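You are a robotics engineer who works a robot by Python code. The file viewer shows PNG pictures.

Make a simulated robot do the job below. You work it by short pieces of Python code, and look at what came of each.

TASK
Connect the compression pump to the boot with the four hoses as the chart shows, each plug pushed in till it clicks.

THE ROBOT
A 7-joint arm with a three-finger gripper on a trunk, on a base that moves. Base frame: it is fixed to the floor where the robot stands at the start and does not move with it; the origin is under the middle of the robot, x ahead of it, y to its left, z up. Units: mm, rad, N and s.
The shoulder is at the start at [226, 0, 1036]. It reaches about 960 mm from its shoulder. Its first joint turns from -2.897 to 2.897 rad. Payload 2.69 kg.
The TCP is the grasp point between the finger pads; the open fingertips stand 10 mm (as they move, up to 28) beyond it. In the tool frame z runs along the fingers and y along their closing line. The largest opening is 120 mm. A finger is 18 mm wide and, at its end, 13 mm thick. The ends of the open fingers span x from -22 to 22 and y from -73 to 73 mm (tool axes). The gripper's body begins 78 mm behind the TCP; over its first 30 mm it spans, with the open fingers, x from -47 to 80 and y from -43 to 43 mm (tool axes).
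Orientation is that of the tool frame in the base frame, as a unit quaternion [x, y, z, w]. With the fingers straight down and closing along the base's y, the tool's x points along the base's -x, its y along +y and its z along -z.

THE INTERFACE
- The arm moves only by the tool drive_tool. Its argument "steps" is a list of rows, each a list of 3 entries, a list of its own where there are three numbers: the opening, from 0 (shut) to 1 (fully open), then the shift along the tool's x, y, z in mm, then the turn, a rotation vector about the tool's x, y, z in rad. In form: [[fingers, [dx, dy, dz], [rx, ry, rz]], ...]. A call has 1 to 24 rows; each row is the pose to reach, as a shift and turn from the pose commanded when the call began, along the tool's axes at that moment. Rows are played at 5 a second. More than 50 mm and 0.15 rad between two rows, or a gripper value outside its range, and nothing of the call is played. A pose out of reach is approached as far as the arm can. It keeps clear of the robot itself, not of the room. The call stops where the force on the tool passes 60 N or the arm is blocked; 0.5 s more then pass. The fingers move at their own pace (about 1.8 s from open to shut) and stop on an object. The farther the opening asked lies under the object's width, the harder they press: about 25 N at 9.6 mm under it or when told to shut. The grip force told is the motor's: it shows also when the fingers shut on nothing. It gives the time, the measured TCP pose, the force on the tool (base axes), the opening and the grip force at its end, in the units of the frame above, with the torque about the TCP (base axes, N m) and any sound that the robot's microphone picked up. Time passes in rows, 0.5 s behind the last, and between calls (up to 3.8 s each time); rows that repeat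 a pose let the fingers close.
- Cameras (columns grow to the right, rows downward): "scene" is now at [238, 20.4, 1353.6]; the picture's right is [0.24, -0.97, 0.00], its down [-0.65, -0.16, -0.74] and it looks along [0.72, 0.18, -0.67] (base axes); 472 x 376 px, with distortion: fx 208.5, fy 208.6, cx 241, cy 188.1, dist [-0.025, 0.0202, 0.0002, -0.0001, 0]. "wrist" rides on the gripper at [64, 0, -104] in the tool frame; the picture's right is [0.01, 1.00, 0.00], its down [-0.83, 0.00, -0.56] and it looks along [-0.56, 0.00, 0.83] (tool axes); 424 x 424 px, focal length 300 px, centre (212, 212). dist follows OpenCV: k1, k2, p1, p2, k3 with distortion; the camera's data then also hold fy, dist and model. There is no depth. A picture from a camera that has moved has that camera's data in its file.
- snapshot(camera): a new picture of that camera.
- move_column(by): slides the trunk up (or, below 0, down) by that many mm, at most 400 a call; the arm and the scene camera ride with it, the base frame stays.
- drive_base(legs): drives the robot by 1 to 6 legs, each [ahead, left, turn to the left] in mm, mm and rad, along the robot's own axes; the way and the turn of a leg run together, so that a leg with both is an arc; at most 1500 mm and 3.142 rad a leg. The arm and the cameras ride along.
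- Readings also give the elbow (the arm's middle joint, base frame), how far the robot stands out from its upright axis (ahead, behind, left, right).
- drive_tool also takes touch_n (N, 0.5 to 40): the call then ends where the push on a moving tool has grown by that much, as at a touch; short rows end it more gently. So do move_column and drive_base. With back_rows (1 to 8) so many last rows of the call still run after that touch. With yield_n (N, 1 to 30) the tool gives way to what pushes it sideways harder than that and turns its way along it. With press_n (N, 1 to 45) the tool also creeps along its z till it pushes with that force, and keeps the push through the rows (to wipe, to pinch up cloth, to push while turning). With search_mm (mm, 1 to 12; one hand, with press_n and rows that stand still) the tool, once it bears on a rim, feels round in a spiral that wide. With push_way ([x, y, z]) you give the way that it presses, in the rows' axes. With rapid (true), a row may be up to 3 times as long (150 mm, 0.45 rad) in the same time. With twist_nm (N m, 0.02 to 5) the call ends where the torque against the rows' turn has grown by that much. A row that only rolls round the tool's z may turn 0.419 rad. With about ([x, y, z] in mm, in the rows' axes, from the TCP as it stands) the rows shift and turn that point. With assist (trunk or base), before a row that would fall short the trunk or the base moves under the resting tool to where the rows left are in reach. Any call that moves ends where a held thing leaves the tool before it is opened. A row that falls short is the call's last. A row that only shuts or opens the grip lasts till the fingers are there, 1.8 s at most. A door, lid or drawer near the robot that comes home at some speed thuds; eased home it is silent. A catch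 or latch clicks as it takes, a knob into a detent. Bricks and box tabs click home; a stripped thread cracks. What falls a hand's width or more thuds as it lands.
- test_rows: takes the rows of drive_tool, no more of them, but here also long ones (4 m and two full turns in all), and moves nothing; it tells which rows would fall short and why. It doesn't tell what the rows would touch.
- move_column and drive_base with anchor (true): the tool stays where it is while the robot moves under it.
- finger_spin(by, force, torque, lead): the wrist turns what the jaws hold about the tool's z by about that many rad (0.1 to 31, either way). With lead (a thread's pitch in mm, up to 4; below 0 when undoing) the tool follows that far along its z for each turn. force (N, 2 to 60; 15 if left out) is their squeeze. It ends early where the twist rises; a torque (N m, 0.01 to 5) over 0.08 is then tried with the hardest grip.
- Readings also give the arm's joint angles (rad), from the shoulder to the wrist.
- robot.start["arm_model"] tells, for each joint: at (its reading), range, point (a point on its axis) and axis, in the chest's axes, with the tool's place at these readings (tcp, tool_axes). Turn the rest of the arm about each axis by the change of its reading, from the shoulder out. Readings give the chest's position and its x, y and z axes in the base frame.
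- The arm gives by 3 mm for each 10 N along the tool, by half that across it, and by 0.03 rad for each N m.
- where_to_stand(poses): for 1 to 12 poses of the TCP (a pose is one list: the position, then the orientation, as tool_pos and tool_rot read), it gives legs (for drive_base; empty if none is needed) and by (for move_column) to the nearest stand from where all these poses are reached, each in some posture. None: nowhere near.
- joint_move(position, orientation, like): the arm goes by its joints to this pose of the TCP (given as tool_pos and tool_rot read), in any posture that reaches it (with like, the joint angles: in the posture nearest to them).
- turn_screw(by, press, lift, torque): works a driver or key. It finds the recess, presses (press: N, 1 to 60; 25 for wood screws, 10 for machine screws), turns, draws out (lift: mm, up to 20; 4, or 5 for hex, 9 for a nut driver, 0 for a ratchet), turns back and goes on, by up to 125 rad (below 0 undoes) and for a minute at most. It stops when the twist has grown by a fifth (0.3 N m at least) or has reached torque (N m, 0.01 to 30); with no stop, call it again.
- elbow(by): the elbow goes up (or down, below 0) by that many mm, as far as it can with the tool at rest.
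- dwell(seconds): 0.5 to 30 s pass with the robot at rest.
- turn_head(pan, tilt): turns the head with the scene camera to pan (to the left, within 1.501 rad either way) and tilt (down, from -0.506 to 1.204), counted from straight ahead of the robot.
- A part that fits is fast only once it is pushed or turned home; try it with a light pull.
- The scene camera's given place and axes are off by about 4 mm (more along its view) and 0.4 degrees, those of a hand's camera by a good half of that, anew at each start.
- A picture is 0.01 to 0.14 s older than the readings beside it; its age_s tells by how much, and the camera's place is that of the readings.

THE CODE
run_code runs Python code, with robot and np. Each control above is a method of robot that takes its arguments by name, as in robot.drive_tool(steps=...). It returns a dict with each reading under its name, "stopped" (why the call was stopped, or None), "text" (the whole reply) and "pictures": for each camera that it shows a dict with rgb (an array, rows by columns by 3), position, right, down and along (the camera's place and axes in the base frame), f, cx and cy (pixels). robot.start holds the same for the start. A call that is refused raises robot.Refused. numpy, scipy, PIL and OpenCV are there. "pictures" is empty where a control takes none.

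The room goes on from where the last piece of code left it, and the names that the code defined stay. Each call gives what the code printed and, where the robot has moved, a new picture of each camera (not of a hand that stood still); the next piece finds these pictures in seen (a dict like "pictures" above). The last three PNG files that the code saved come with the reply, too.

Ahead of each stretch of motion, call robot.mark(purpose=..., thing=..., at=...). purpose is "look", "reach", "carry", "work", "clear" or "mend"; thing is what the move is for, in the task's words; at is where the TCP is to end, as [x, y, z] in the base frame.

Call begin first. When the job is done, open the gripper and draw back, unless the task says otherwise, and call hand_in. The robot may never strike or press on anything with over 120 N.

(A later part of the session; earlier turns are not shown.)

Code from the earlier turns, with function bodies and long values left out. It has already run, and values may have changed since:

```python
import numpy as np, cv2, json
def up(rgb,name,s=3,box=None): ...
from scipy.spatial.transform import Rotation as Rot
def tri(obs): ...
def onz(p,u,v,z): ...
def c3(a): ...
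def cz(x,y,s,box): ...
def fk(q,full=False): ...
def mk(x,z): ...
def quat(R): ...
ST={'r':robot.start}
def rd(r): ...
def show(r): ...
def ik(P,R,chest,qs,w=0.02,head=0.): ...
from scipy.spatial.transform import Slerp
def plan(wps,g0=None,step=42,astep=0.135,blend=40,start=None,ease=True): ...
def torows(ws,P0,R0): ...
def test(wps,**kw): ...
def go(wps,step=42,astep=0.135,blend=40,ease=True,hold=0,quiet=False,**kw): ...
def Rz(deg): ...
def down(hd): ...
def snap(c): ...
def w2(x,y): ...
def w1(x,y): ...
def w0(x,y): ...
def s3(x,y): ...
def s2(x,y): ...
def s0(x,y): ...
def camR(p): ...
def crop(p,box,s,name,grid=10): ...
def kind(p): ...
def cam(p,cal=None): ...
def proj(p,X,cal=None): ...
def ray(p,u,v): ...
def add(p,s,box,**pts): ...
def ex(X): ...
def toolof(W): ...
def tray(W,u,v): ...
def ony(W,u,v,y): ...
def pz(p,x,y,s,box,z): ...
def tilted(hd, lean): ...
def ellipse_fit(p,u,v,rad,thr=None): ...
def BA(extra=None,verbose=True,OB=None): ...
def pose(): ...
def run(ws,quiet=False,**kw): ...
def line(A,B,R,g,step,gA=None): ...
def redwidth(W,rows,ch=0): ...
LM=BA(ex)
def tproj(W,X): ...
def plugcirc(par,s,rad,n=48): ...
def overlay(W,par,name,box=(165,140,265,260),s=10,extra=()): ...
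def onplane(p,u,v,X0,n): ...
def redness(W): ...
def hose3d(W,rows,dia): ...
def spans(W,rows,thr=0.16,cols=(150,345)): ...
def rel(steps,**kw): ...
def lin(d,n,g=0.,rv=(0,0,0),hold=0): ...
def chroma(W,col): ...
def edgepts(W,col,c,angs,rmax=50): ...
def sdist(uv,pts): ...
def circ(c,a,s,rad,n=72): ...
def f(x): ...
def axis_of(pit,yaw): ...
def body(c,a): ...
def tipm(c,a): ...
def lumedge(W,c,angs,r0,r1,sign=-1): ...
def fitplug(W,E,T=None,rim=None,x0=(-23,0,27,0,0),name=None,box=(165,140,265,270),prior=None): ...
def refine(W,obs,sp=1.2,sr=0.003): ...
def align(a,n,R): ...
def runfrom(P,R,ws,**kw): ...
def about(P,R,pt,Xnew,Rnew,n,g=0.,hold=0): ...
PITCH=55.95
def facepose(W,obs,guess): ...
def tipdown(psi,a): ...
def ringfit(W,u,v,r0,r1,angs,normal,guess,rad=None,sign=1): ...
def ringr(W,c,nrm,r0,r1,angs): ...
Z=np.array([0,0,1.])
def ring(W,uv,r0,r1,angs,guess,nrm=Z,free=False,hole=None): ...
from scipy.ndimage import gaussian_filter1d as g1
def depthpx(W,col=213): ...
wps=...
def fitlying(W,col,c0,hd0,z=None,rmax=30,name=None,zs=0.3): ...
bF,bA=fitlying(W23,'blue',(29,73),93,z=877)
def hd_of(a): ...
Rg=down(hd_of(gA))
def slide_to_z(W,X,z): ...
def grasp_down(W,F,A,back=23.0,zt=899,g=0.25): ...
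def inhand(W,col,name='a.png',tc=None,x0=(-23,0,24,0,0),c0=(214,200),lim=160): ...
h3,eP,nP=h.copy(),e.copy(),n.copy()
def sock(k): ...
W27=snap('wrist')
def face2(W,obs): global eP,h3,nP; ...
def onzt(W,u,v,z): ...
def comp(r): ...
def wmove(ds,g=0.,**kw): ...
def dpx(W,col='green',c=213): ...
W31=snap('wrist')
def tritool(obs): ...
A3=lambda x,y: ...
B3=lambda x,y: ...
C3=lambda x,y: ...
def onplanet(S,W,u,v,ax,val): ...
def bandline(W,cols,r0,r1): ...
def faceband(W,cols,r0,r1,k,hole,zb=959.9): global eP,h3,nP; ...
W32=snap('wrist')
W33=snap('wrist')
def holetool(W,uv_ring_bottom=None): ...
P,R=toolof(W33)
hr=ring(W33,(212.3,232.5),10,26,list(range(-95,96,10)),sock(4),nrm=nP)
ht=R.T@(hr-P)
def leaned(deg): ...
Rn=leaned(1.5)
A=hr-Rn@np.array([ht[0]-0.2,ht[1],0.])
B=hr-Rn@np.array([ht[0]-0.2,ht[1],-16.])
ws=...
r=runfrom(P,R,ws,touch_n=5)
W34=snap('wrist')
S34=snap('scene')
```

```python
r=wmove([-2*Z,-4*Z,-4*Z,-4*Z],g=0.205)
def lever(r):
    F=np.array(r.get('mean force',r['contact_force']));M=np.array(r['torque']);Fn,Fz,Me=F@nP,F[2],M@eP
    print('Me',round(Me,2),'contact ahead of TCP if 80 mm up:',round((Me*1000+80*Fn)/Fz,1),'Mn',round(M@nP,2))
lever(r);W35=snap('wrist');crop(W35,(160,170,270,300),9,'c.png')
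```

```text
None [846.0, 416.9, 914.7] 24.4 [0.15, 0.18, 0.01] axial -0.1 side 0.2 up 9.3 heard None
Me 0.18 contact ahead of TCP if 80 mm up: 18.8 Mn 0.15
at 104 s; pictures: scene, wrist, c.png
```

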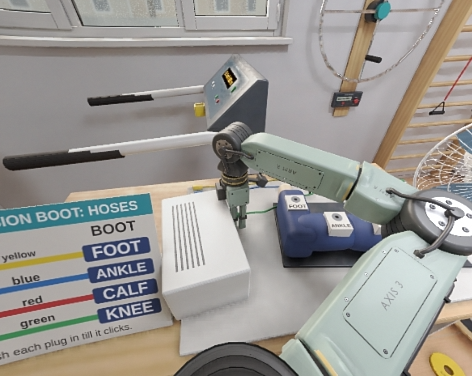

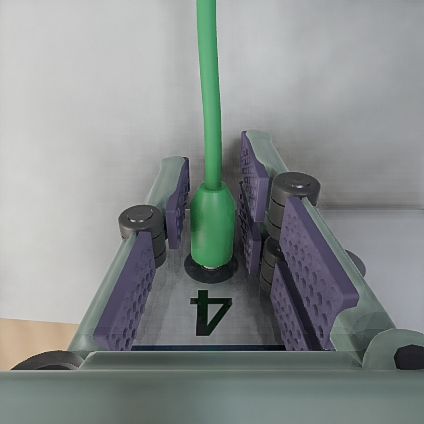

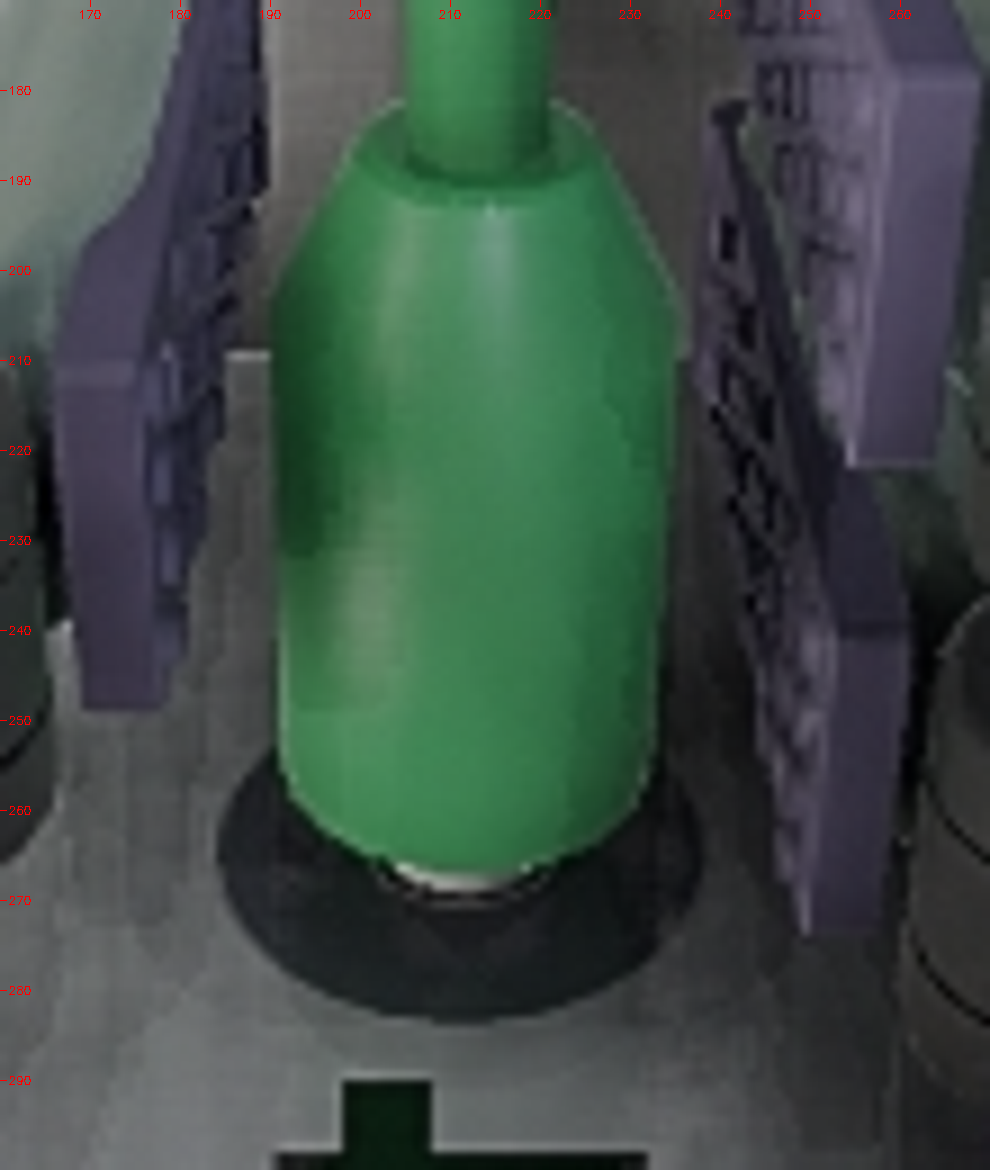

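```python
P,R=toolof(W35)
hr=ring(W35,(211.2,264.5),12,31,list(range(-105,106,10)),sock(4),nrm=nP);ht=R.T@(hr-P);print('hole in tool',ht,'lean',np.degrees(np.arcsin(-R[:,2]@nP)))
def edgepts(W,col,c,angs,rmax=55):
    from scipy.ndimage import map_coordinates as mc
    d=chroma(W,col);out=[];sat={'red':0.06,'green':0.035,'blue':0.05,'yellow':0.06}[col]
    for a in np.radians(angs):
        t=np.arange(3,rmax,0.1);u=c[0]+t*np.sin(a);v=c[1]+t*np.cos(a);x=mc(d,[v-.5,u-.5],order=1)
        k=np.argmax(x<sat*0.6)
        if k<20: continue
        a_in=np.median(x[max(0,k-35):max(1,k-15)]);a_out=np.median(x[k+8:k+25]) if k+25<len(x) else 0
        k0=max(0,k-25);k=k0+np.argmax(x[k0:]<(a_in+a_out)/2);out.append((u[k],v[k]))
    return np.array(out)
E=edgepts(W35,'green',(212.5,228),list(range(-160,161,8)))
c,a=fitplug(W35,E,x0=(-23,0,-5,0,0),name='c.png',box=(160,170,270,300))
print(robot.snapshot(camera='wrist').keys())
```

```text
ring [842.8 442.1 919. ] [0.1 0.4 0.4] tilt [0. 0.] rms 0.73
hole in tool [-26.14750606  -1.3085658   -4.80511966] lean 0.674410107735452
front [-18.8  -1.   -7.1] pitch -1.8 yaw -0.7 sd [0.3 0.1 0.3] [1.2 0.3] tip [-33.2  -1.1  -7.6] [211.5 279.3] rms 3.61
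dict_keys(['stopped', 'text', 'taken', 'pictures'])
at 104 s; pictures: c.png
```

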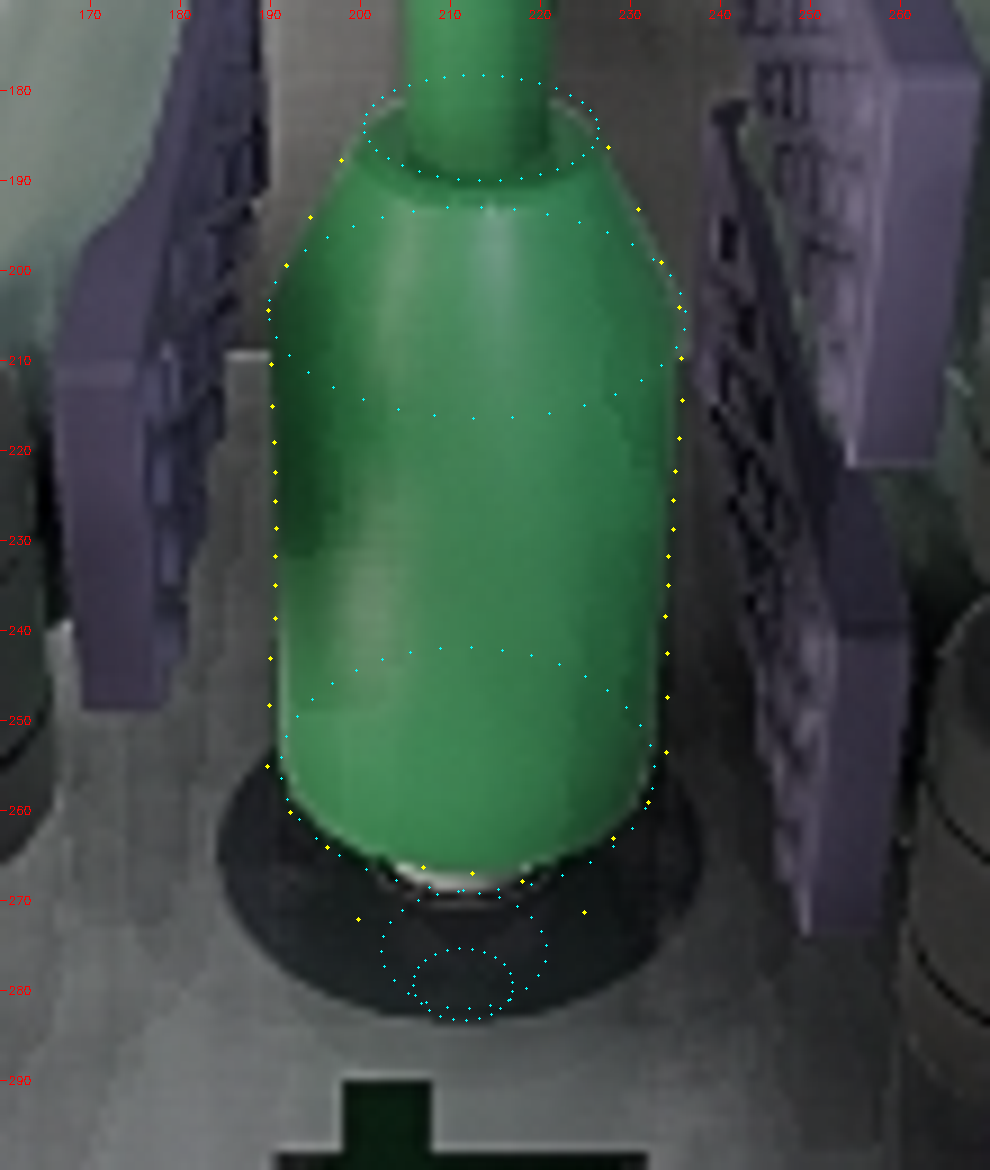

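```python
P,R=toolof(W35);Rn=leaned(1.8)
ws=about(P,R,ht,hr+4.0*Z-1.5*nP+0.6*eP,R,1,g=0.205)+about(P,R,ht,hr+4.0*Z-4.6*nP+0.6*eP,Rn,1,g=0.205)
A=ws[-1][0];ws+=line(A,A-14*Z,Rn,0.205,1.2)
r=runfrom(P,R,ws,touch_n=5)
r=wmove([-2*Z,-4*Z,-4*Z,-4*Z],g=0.205);lever(r)
W36=snap('wrist');crop(W36,(160,180,270,310),9,'c.png');S36=snap('scene');crop(S36,(200,150,290,250),10,'a.png')
```

```text
{'stopped': "stopped in row 11: the force on the tool changed by as much as was asked; the commanded pose now lies on the row's line, as far along as the tool got", 'time': 106.3, 'tool_pos': [846.8, 412.0, 910.0], 'tool_rot': [0.771, -0.636, 0.013, 0.008], 'contact_force': [0.2, -0.1, 1.5], 'torque': [0.08, 0.02, 0.01], 'finger_gap': 24.4, 'grasp_force': 0.1, 'joint angles': [1.126, 1.773, -1.391, 2.059, -1.332, 1.651, 2.332], 'elbow': [611.9, 148.0, 1113.5]}
{"joints allow a turn about the tool's z of": [0.698, -5.236], 'stopped in row 11': "the force on the tool changed by as much as was asked; the commanded pose now lies on the row's line, as far along as the tool got"}
None [848.7, 412.2, 908.8] 24.4 [0.31, 0.03, 0.07] axial 1.2 side -2.1 up 9.0 heard None
Me 0.31 contact ahead of TCP if 80 mm up: 45.1 Mn -0.03
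at 107 s; pictures: scene, wrist, c.png, a.png
```

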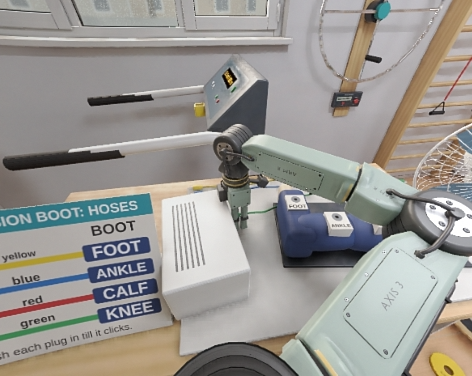

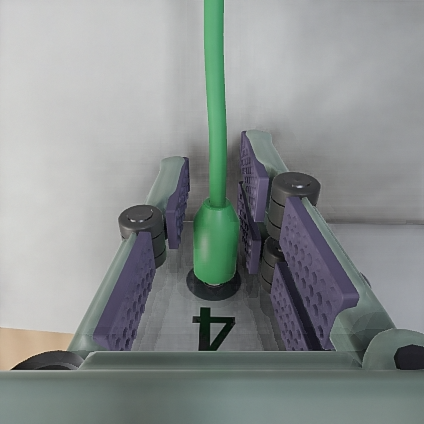

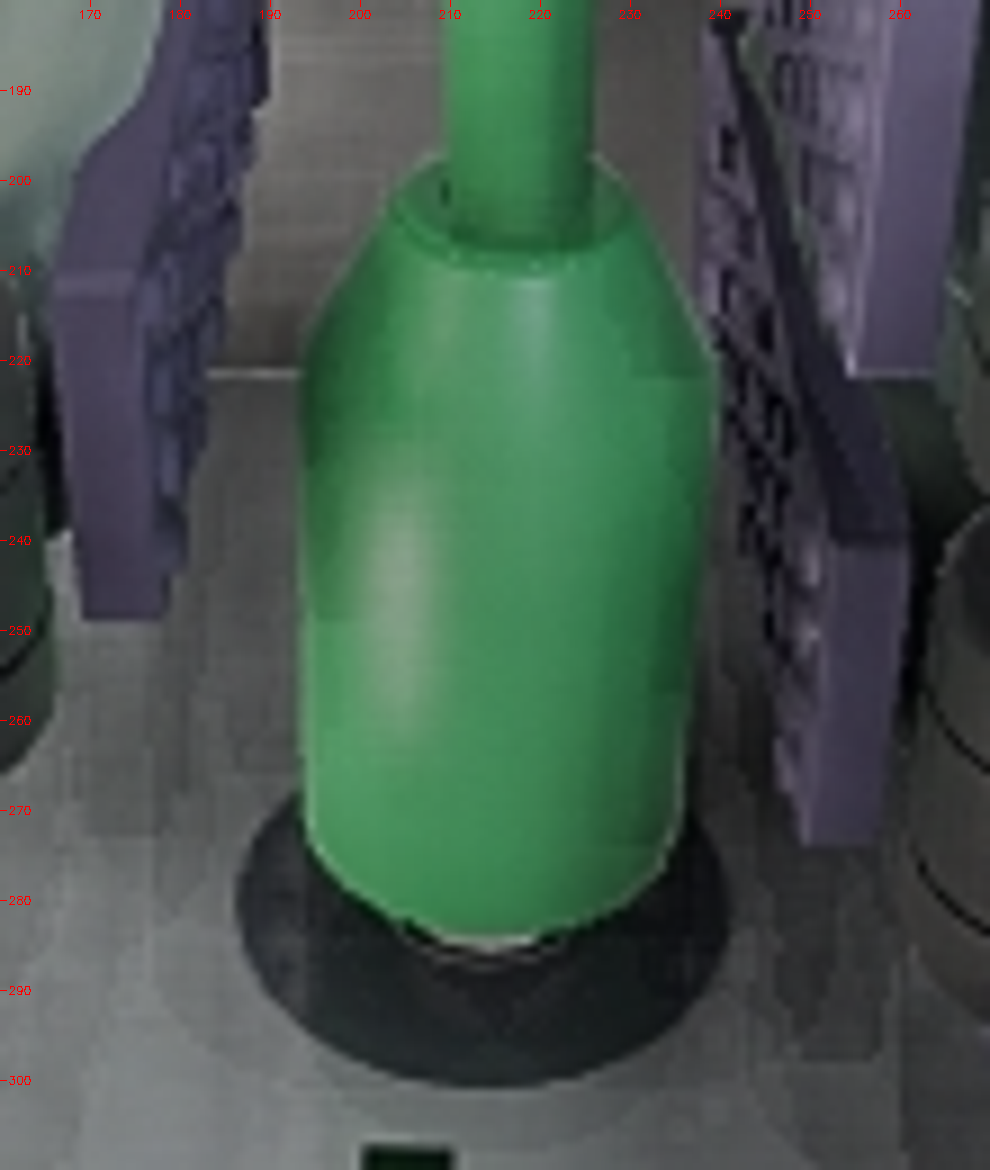

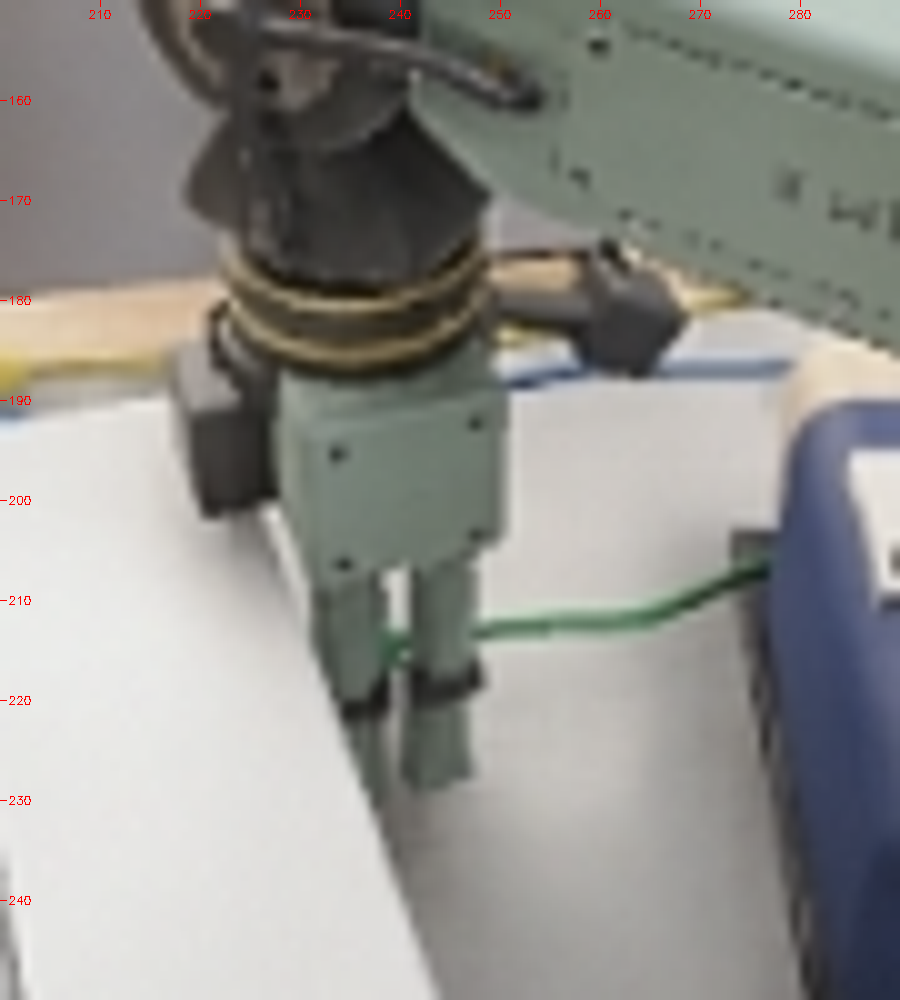

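```python
P,R=toolof(W36)
hr=ring(W36,(213.7,280.5),12,32,list(range(-100,101,10)),sock(4),nrm=nP);ht=R.T@(hr-P);print('hole in tool',ht,'lean',np.degrees(np.arcsin(-R[:,2]@nP)))
robot.mark(purpose="work",thing="green hose, plug home in pump socket 4, hand steadying the pump",at=(P+6*nP).round().tolist())
CB=np.array([-46.,0,-85.])
def rock(angs,fwd,dz,g=0.,side=0.,**kw):
    steps=[]
    for a_,f_,z_ in zip(angs,fwd,dz):
        Rr=Rot.from_rotvec([0,-a_,0]);d=CB-Rr.apply(CB)+np.array([-f_,side,z_]);steps.append([g,d.round(2).tolist(),[0,-a_,0]])
    r=rd(robot.drive_tool(steps=steps,**kw));ST['g']=g;print(r['stopped'],r['tool_pos'],r['finger_gap'],r['torque'],comp(r));return r
r=rock([0,0,0,.02,.04,.06,.06,.06],[0,0,0,.7,1.4,2,2,2],[2,4.5,4.5,4.5,4.5,4.5,4.5,4.5],side=0.6)
W37=snap('wrist');crop(W37,(160,180,270,310),9,'c.png')
```

```text
ring [841.5 442.8 917.6] [0.1 0.4 0.4] tilt [0. 0.] rms 0.43
hole in tool [-30.37673185  -0.12742746 -10.33716606] lean 1.346334403214966
None [847.0, 417.2, 907.8] 16.2 [0.11, 0.1, 0.04] axial -5.1 side -1.1 up 21.5 heard None
at 109 s; pictures: scene, wrist, c.png
```

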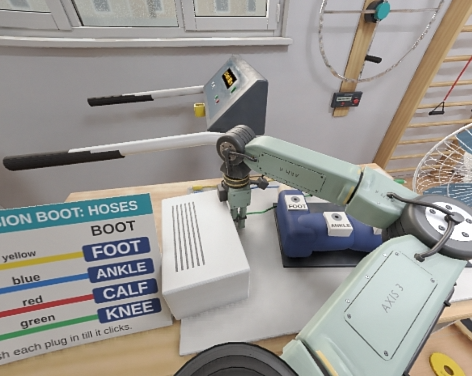

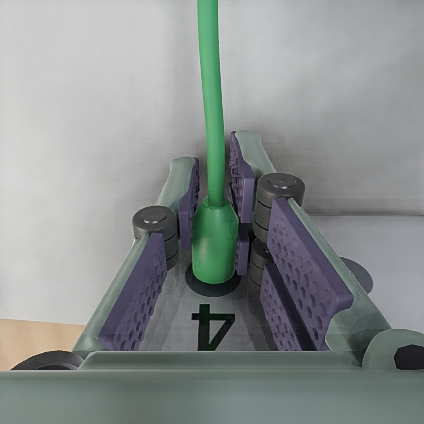

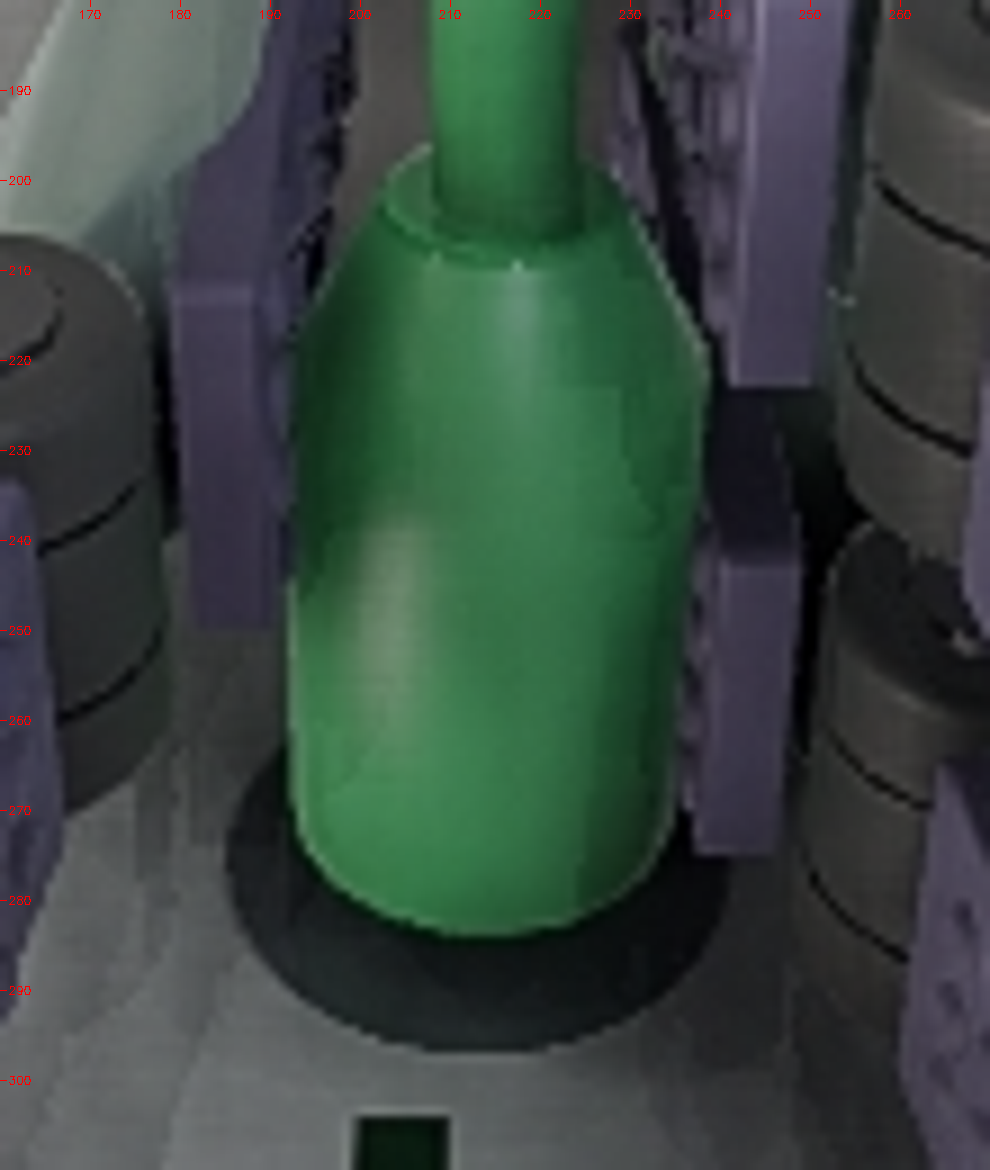

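```python
print(pose())
W=snap('wrist'); S=snap('scene')
from PIL import Image
Image.fromarray(W['rgb']).resize((848,848),Image.LANCZOS).save('/tmp/w.png')
Image.fromarray(S['rgb']).resize((944,752),Image.LANCZOS).save('/tmp/s.png')
```

```text
(array([847.20276838, 416.63034184, 906.91666016]), array([[ 0.18983701, -0.98181412, -0.00171387],
       [-0.98153059, -0.18982367,  0.0237629 ],
       [-0.02365608, -0.00282886, -0.99971615]]))
at 109 s; pictures: w.png, s.png
```

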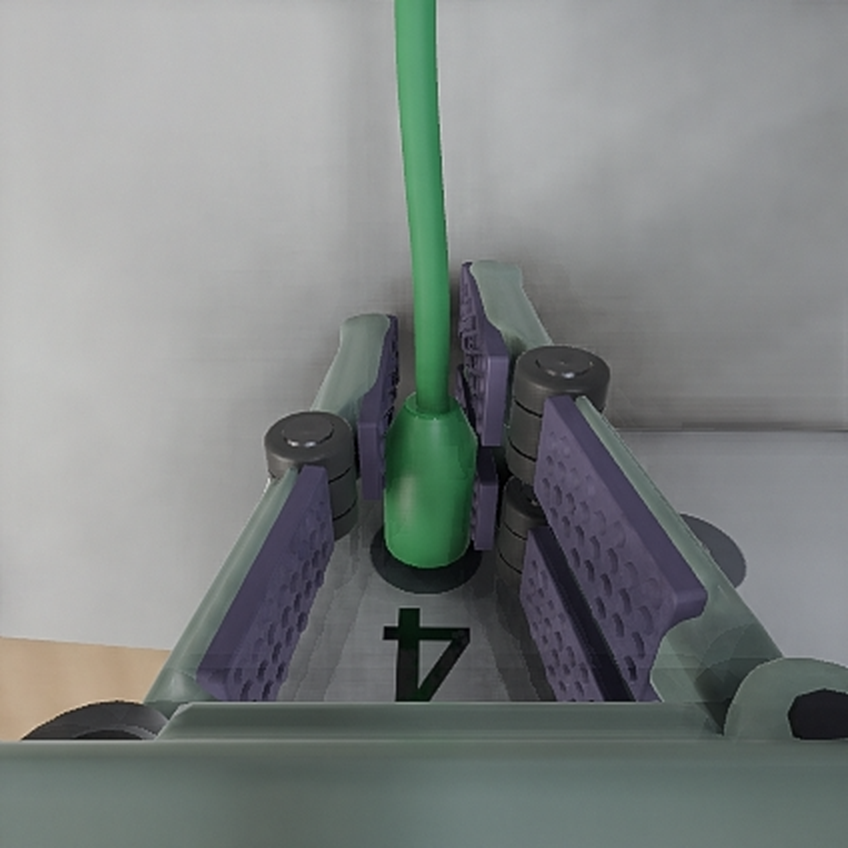

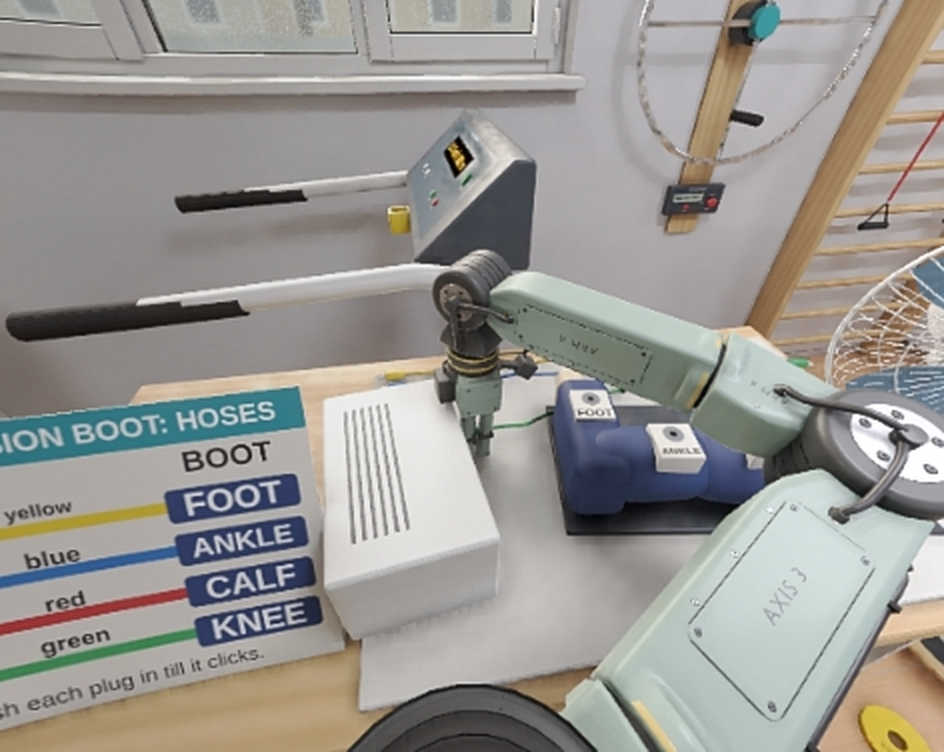

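```python
print(CB, nP, eP, h3, sock(4))
r=ST['r'];print(r['tool_pos'],comp(r)); print(r['text'])
robot.mark(purpose='work',thing='green plug into pump socket 4',at=[846,423,908])
r=rock([.015,.03,.04,.04],[.6,1.2,1.6,1.6],[0,0,0,0])
lever(r)
W=snap('wrist')
crop(W,(160,170,280,330),6,'/tmp/w.png')
```

```text
[-46.   0. -85.] [-0.18700819  0.98235835  0.        ] [0.98235835 0.18700819 0.        ] [787.71130199 433.14238743 916.77265466] [842.67425195 443.60549559 916.77265466]
[847.0, 417.2, 907.8] axial -5.1 side -1.1 up 21.5 heard None
time: 108.9
tool_pos: [847.0, 417.2, 907.8]
tool_rot: [0.771, -0.636, -0.008, -0.009]
contact_force: [0.8, -4.8, 21.1]
mean force: [-0.08, -5.25, 21.53]
torque: [0.11, 0.1, 0.04]
finger_gap: 16.2
grasp_force: 24.2
joint angles: [1.133, 1.747, -1.386, 2.051, -1.312, 1.634, 2.318]
elbow: [609.6, 142.4, 1101.9]
joints allow a turn about the tool's z of: [0.698, -5.236]
trunk travel left (down, up): [-612.0, 2.0]
robot x, y, heading: [202.2, 445.7, -0.006]
stands out: [695.0, 306.0, 306.0, 374.0]
chest position: [328.8, 449.6, 1035.3]
chest axes: [[1.0, -0.0049, 0.0014], [0.0049, 1.0, 0.0003], [-0.0014, -0.0003, 1.0]]
head pan, tilt: [-0.099, 0.702]
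None [846.0, 419.1, 905.7] 16.6 [-0.08, 0.34, -0.08] axial -11.8 side -0.0 up 20.9 heard snap
Me -0.02 contact ahead of TCP if 80 mm up: -45.9 Mn 0.35
at 110 s; pictures: scene, wrist, w.png
```

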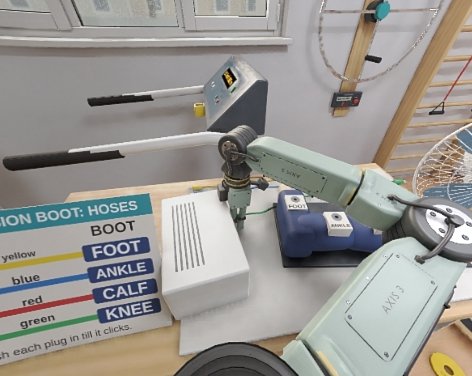

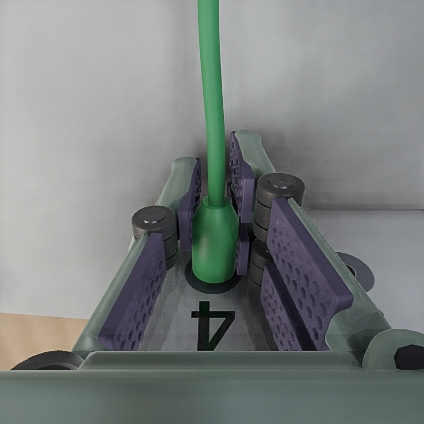

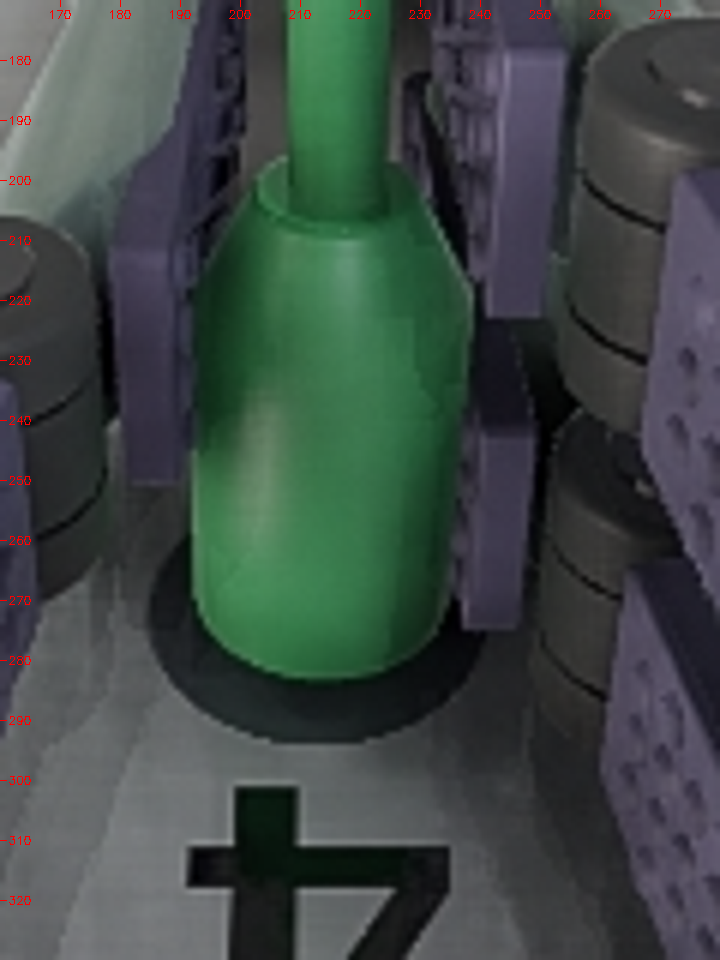

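```python
robot.mark(purpose='work',thing='green plug in socket 4: light pull to check',at=[847,412,907])
zv=np.array([0,0,1.])
r=wmove([-2.5*nP+3*zv,-4.5*nP+6.5*zv,-6.5*nP+8*zv,-8*nP+8*zv,-8*nP+8*zv,-8*nP+8*zv])
W=snap('wrist')
crop(W,(160,170,280,330),6,'/tmp/w.png')
```

```text
None [846.4, 418.6, 905.6] 17.4 [-0.11, 0.01, -0.01] axial 7.2 side -0.9 up 3.9 heard None
at 111 s; pictures: scene, wrist, w.png
```

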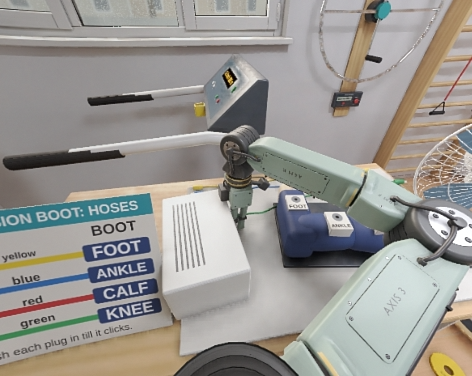

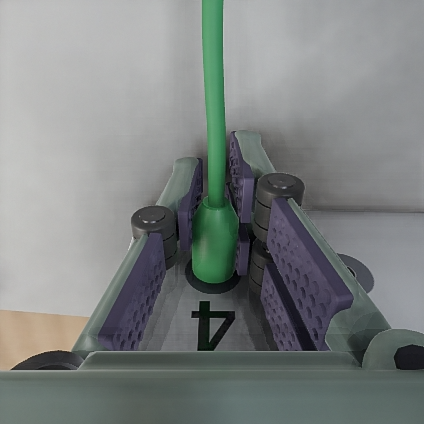

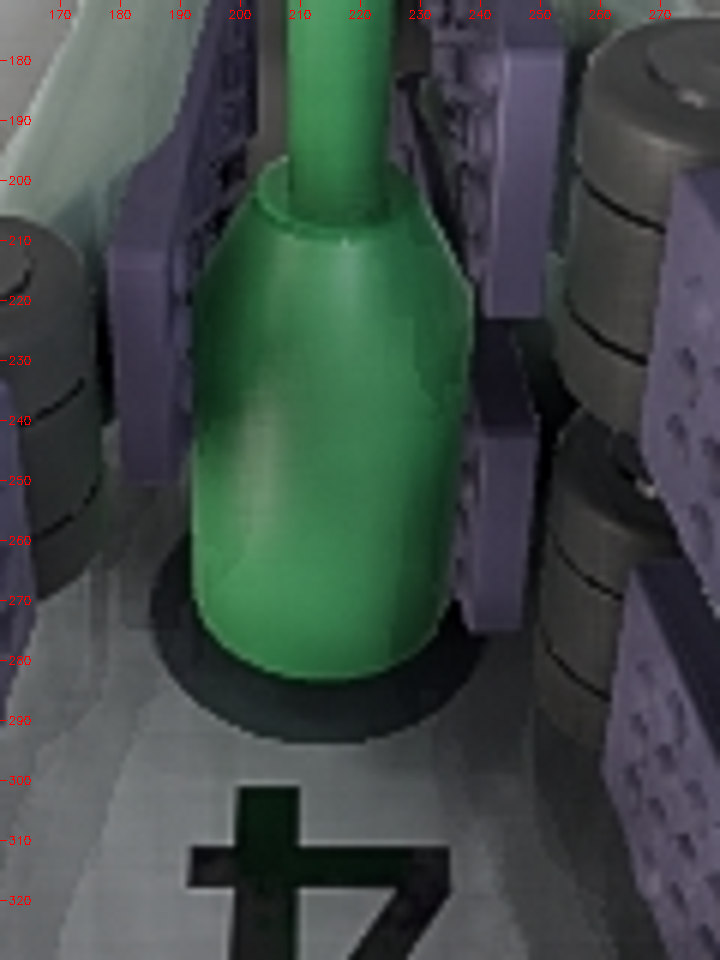

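```python
P,R=pose()
C=P-230*eP+105*nP   # centre the pump turns about
steps=[]
N=7
for i in range(1,N+1):
    a=-0.06*i/N
    Rz=Rot.from_rotvec([0,0,a])
    d=C+Rz.apply(P-C)-P+np.array([0,0,1.2])
    steps.append([0.,(R.T@d).round(2).tolist(),(R.T@np.array([0,0,a])).round(4).tolist()])
print(steps[-1],d)
robot.mark(purpose='mend',thing='pump: ease it back from the chart by the latched green plug',at=(P+d).round().tolist())
r=rd(robot.drive_tool(steps=steps+[steps[-1]],touch_n=6));print(r['stopped'],r['tool_pos'],r['finger_gap'],r['torque'],comp(r))
W=snap('wrist')
crop(W,(160,170,280,330),6,'/tmp/w.png')
S=snap('scene');crop(S,(130,160,330,360),5,'/tmp/s.png')
```

```text
[0.0, [13.41, 6.88, -2.07], [0.0037, 0.0003, 0.0599]] [ -4.04788844 -14.61764579   1.2       ]
stopped in row 6: the force on the tool changed by as much as was asked; the commanded pose now lies on the row's line, as far along as the tool got [844.4, 409.3, 905.7] 17.6 [-0.03, -0.01, 0.12] axial -0.9 side -3.8 up 0.9 heard None
at 113 s; pictures: scene, wrist, w.png, s.png
```

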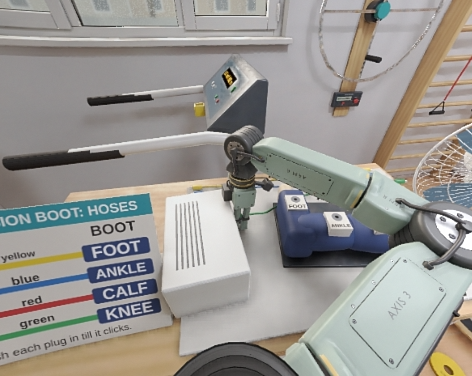

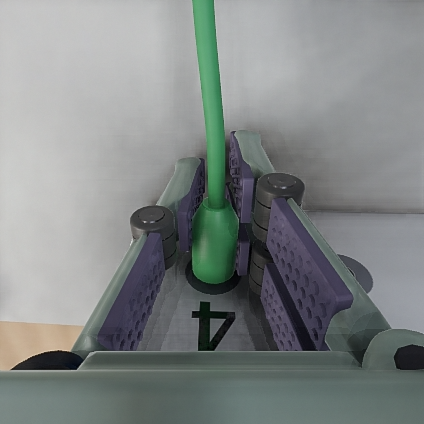

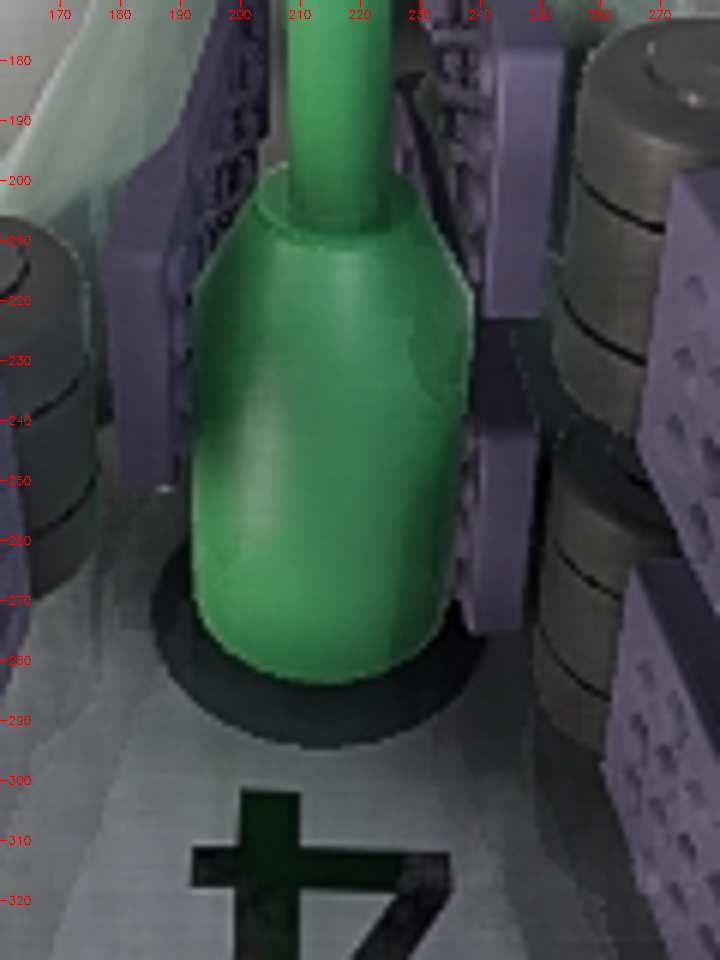

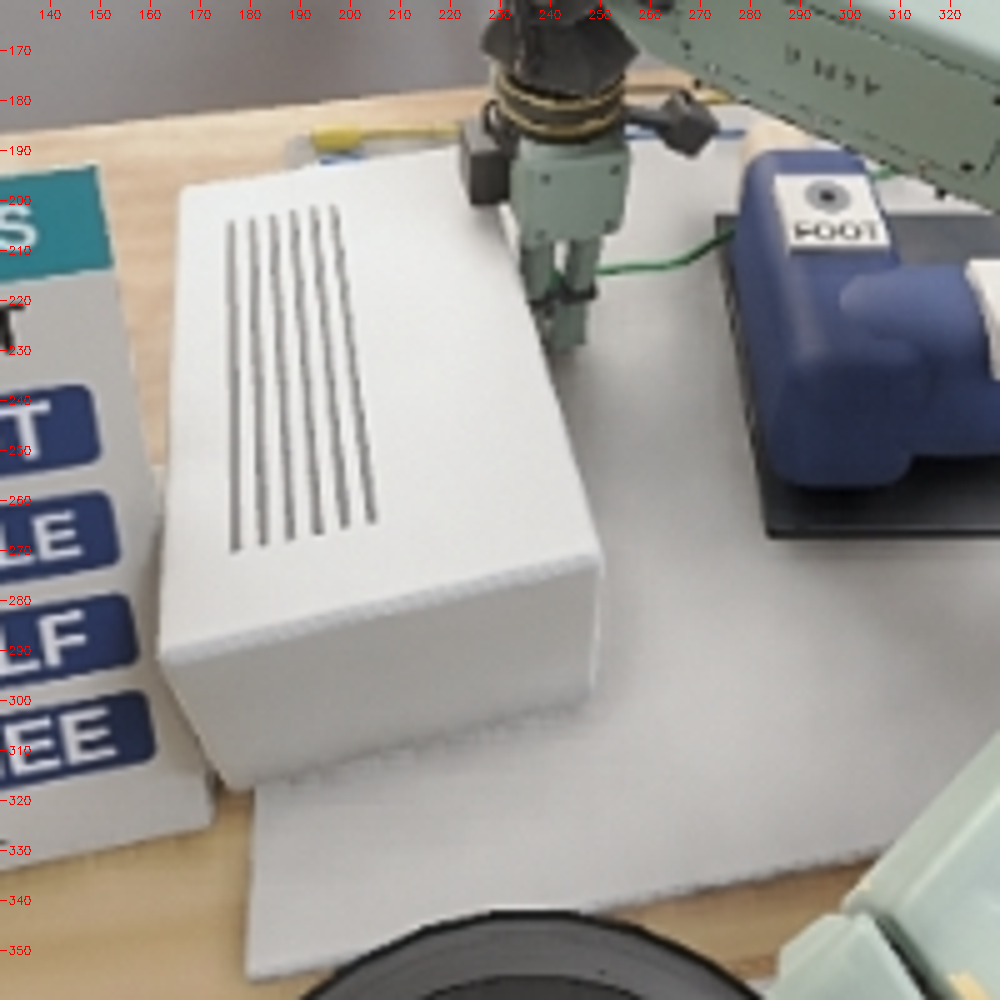

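```python
S=snap('scene');crop(S,(170,160,290,210),8,'/tmp/s.png')
print(proj(S,bF),proj(S,bF-34*bA))
print(pose(), ST['r']['joint angles'])
```

```text
[194.74498092 194.02473745] [204.61879234 192.99727202]
(array([844.18188605, 409.04956867, 905.99157542]), array([[ 0.16200366, -0.98676206, -0.0074464 ],
       [-0.98483121, -0.1621527 ,  0.06175754],
       [-0.06214745, -0.0026715 , -0.9980634 ]])) [1.169, 1.733, -1.377, 2.053, -1.293, 1.621, 2.314]
at 113 s; pictures: s.png
```

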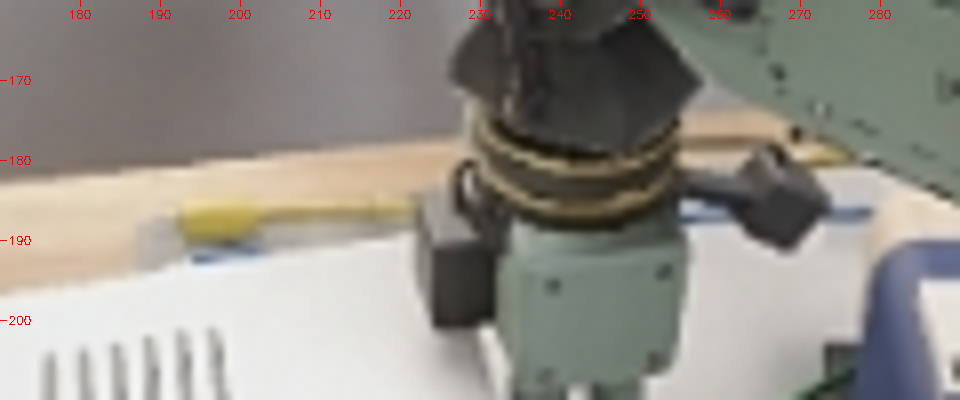

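```python
P,R=pose()
robot.mark(purpose='clear',thing='green plug in socket 4',at=[845,407,960])
r=rel([[0.24,[0,0,0],[0,0,0]]])
G=bF-23*bA;G[2]=934
Rg=down(hd_of(bA))
wps=[(P+[0,-3,25],R,0.24),(P+[3,-3,60],down(-82),0.24),(np.array([955,420,975.]),down(-85),0.25),(np.array([G[0],G[1]-10,958.]),Rg,0.25),(G,Rg,0.25)]
test(wps,blend=18)
robot.mark(purpose='reach',thing='blue hose, plug for the pump',at=G.round().tolist())
r=go(wps,step=30,blend=18,hold=1)
W=snap('wrist');Image.fromarray(W['rgb']).resize((848,848),Image.LANCZOS).save('/tmp/w.png')
print(proj(W,bF-16*bA))
```

```text
{'stopped': None, 'time': 113.3, 'tool_pos': [845.9, 411.3, 906.0], 'tool_rot': [0.76, -0.65, -0.022, -0.021], 'contact_force': [0.8, -0.7, -0.1], 'torque': [0.0, -0.03, 0.01], 'finger_gap': 29.0, 'grasp_force': 0.0, 'joint angles': [1.168, 1.733, -1.379, 2.049, -1.293, 1.62, 2.323], 'elbow': [599.4, 135.0, 1098.8]}
{'mean force': [-1.19, -0.63, 0.09], "joints allow a turn about the tool's z of": [0.698, -5.236]}
Traceback (most recent call last):
  File "code84", line 5, in <module>
    Rg=down(hd_of(bA))
  File "code7", line 53, in down
    def down(hd): return Rz(hd)@mk([1,0,0],[0,0,-1])
                         ~~^^^^
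TypeError: 'scipy.spatial.transform._rotation.Rotation' object is not callable
at 113 s; pictures: scene, wrist
```

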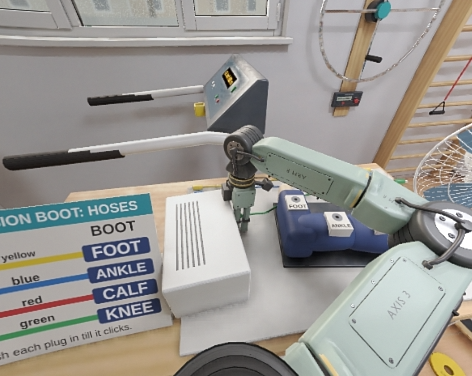

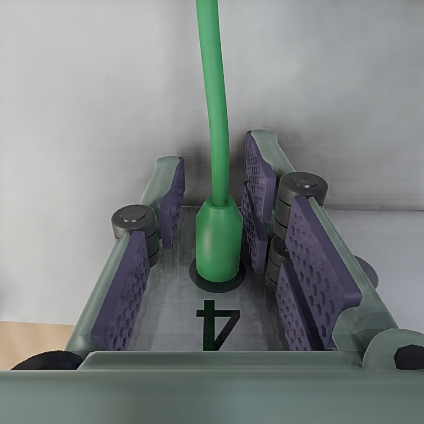

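```python
Rz=lambda deg: Rot.from_rotvec([0,0,np.radians(deg)]).as_matrix()
import types
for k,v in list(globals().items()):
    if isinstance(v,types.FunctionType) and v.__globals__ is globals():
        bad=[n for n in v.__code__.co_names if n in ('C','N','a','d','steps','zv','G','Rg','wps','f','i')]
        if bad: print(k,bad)
print(down(-80).round(2))
P,R=pose()
G=bF-23*bA;G[2]=934
Rg=down(hd_of(bA))
wps=[(P+[0,-3,25],R,0.24),(P+[3,-4,60],down(-82),0.24),(np.array([955,420,975.]),down(-85),0.25),(np.array([G[0],G[1]-10,958.]),Rg,0.25),(G,Rg,0.25)]
test(wps,blend=18)
assert abs(down(-80)[1,0]+0.98)<0.02
robot.mark(purpose='reach',thing='blue hose, plug for the pump',at=G.round().tolist())
r=go(wps,step=30,blend=18,hold=1)
W=snap('wrist');Image.fromarray(W['rgb']).resize((848,848),Image.LANCZOS).save('/tmp/w.png')
print(proj(W,bF-16*bA))
```

```text
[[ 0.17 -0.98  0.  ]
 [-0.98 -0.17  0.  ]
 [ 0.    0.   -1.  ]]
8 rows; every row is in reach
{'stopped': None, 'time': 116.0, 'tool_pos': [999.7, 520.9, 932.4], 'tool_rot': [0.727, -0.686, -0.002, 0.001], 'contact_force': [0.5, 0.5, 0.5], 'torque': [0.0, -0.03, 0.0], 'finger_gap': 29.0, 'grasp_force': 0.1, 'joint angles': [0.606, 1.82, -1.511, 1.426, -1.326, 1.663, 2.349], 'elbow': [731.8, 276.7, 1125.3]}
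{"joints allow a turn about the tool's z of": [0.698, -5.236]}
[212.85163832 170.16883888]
at 116 s; pictures: scene, wrist, w.png
```

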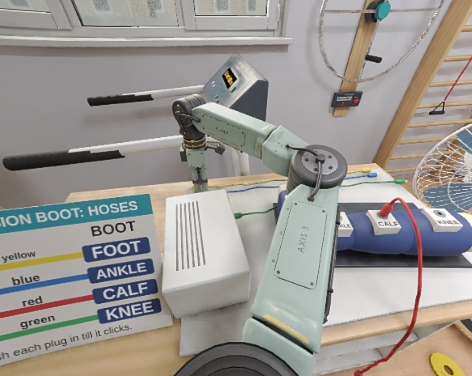

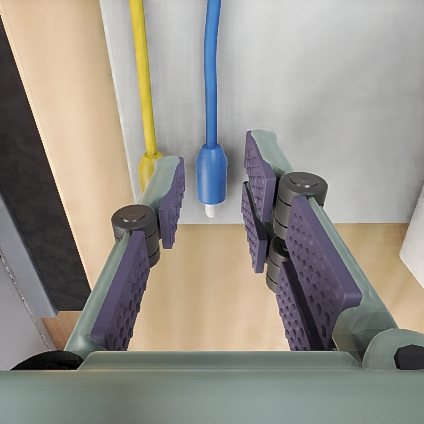

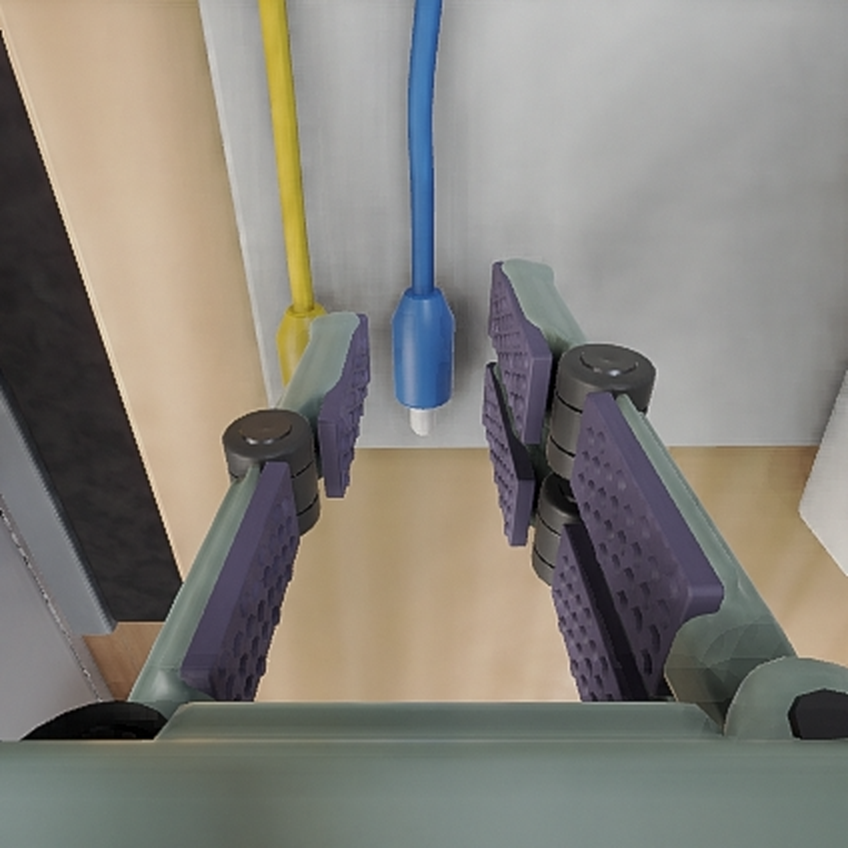

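```python
W=snap('wrist')
bF,bA=fitlying(W,'blue',(212,176),93,z=877,rmax=38,name='/tmp/a.png')
print(onz(W,151,156,877),onz(W,138,20,873))
S=snap('scene');crop(S,(300,140,440,230),7,'/tmp/s.png')
print(onz(S,400,182,877))
```

```text
blue front [998.9 548.7 878.3] heading 93.1 rms 1.02
[1034.9  524.5  877. ] [1038.2  459.4  873. ]
[ 990.7 -210.3  877. ]
at 116 s; pictures: a.png, s.png
```

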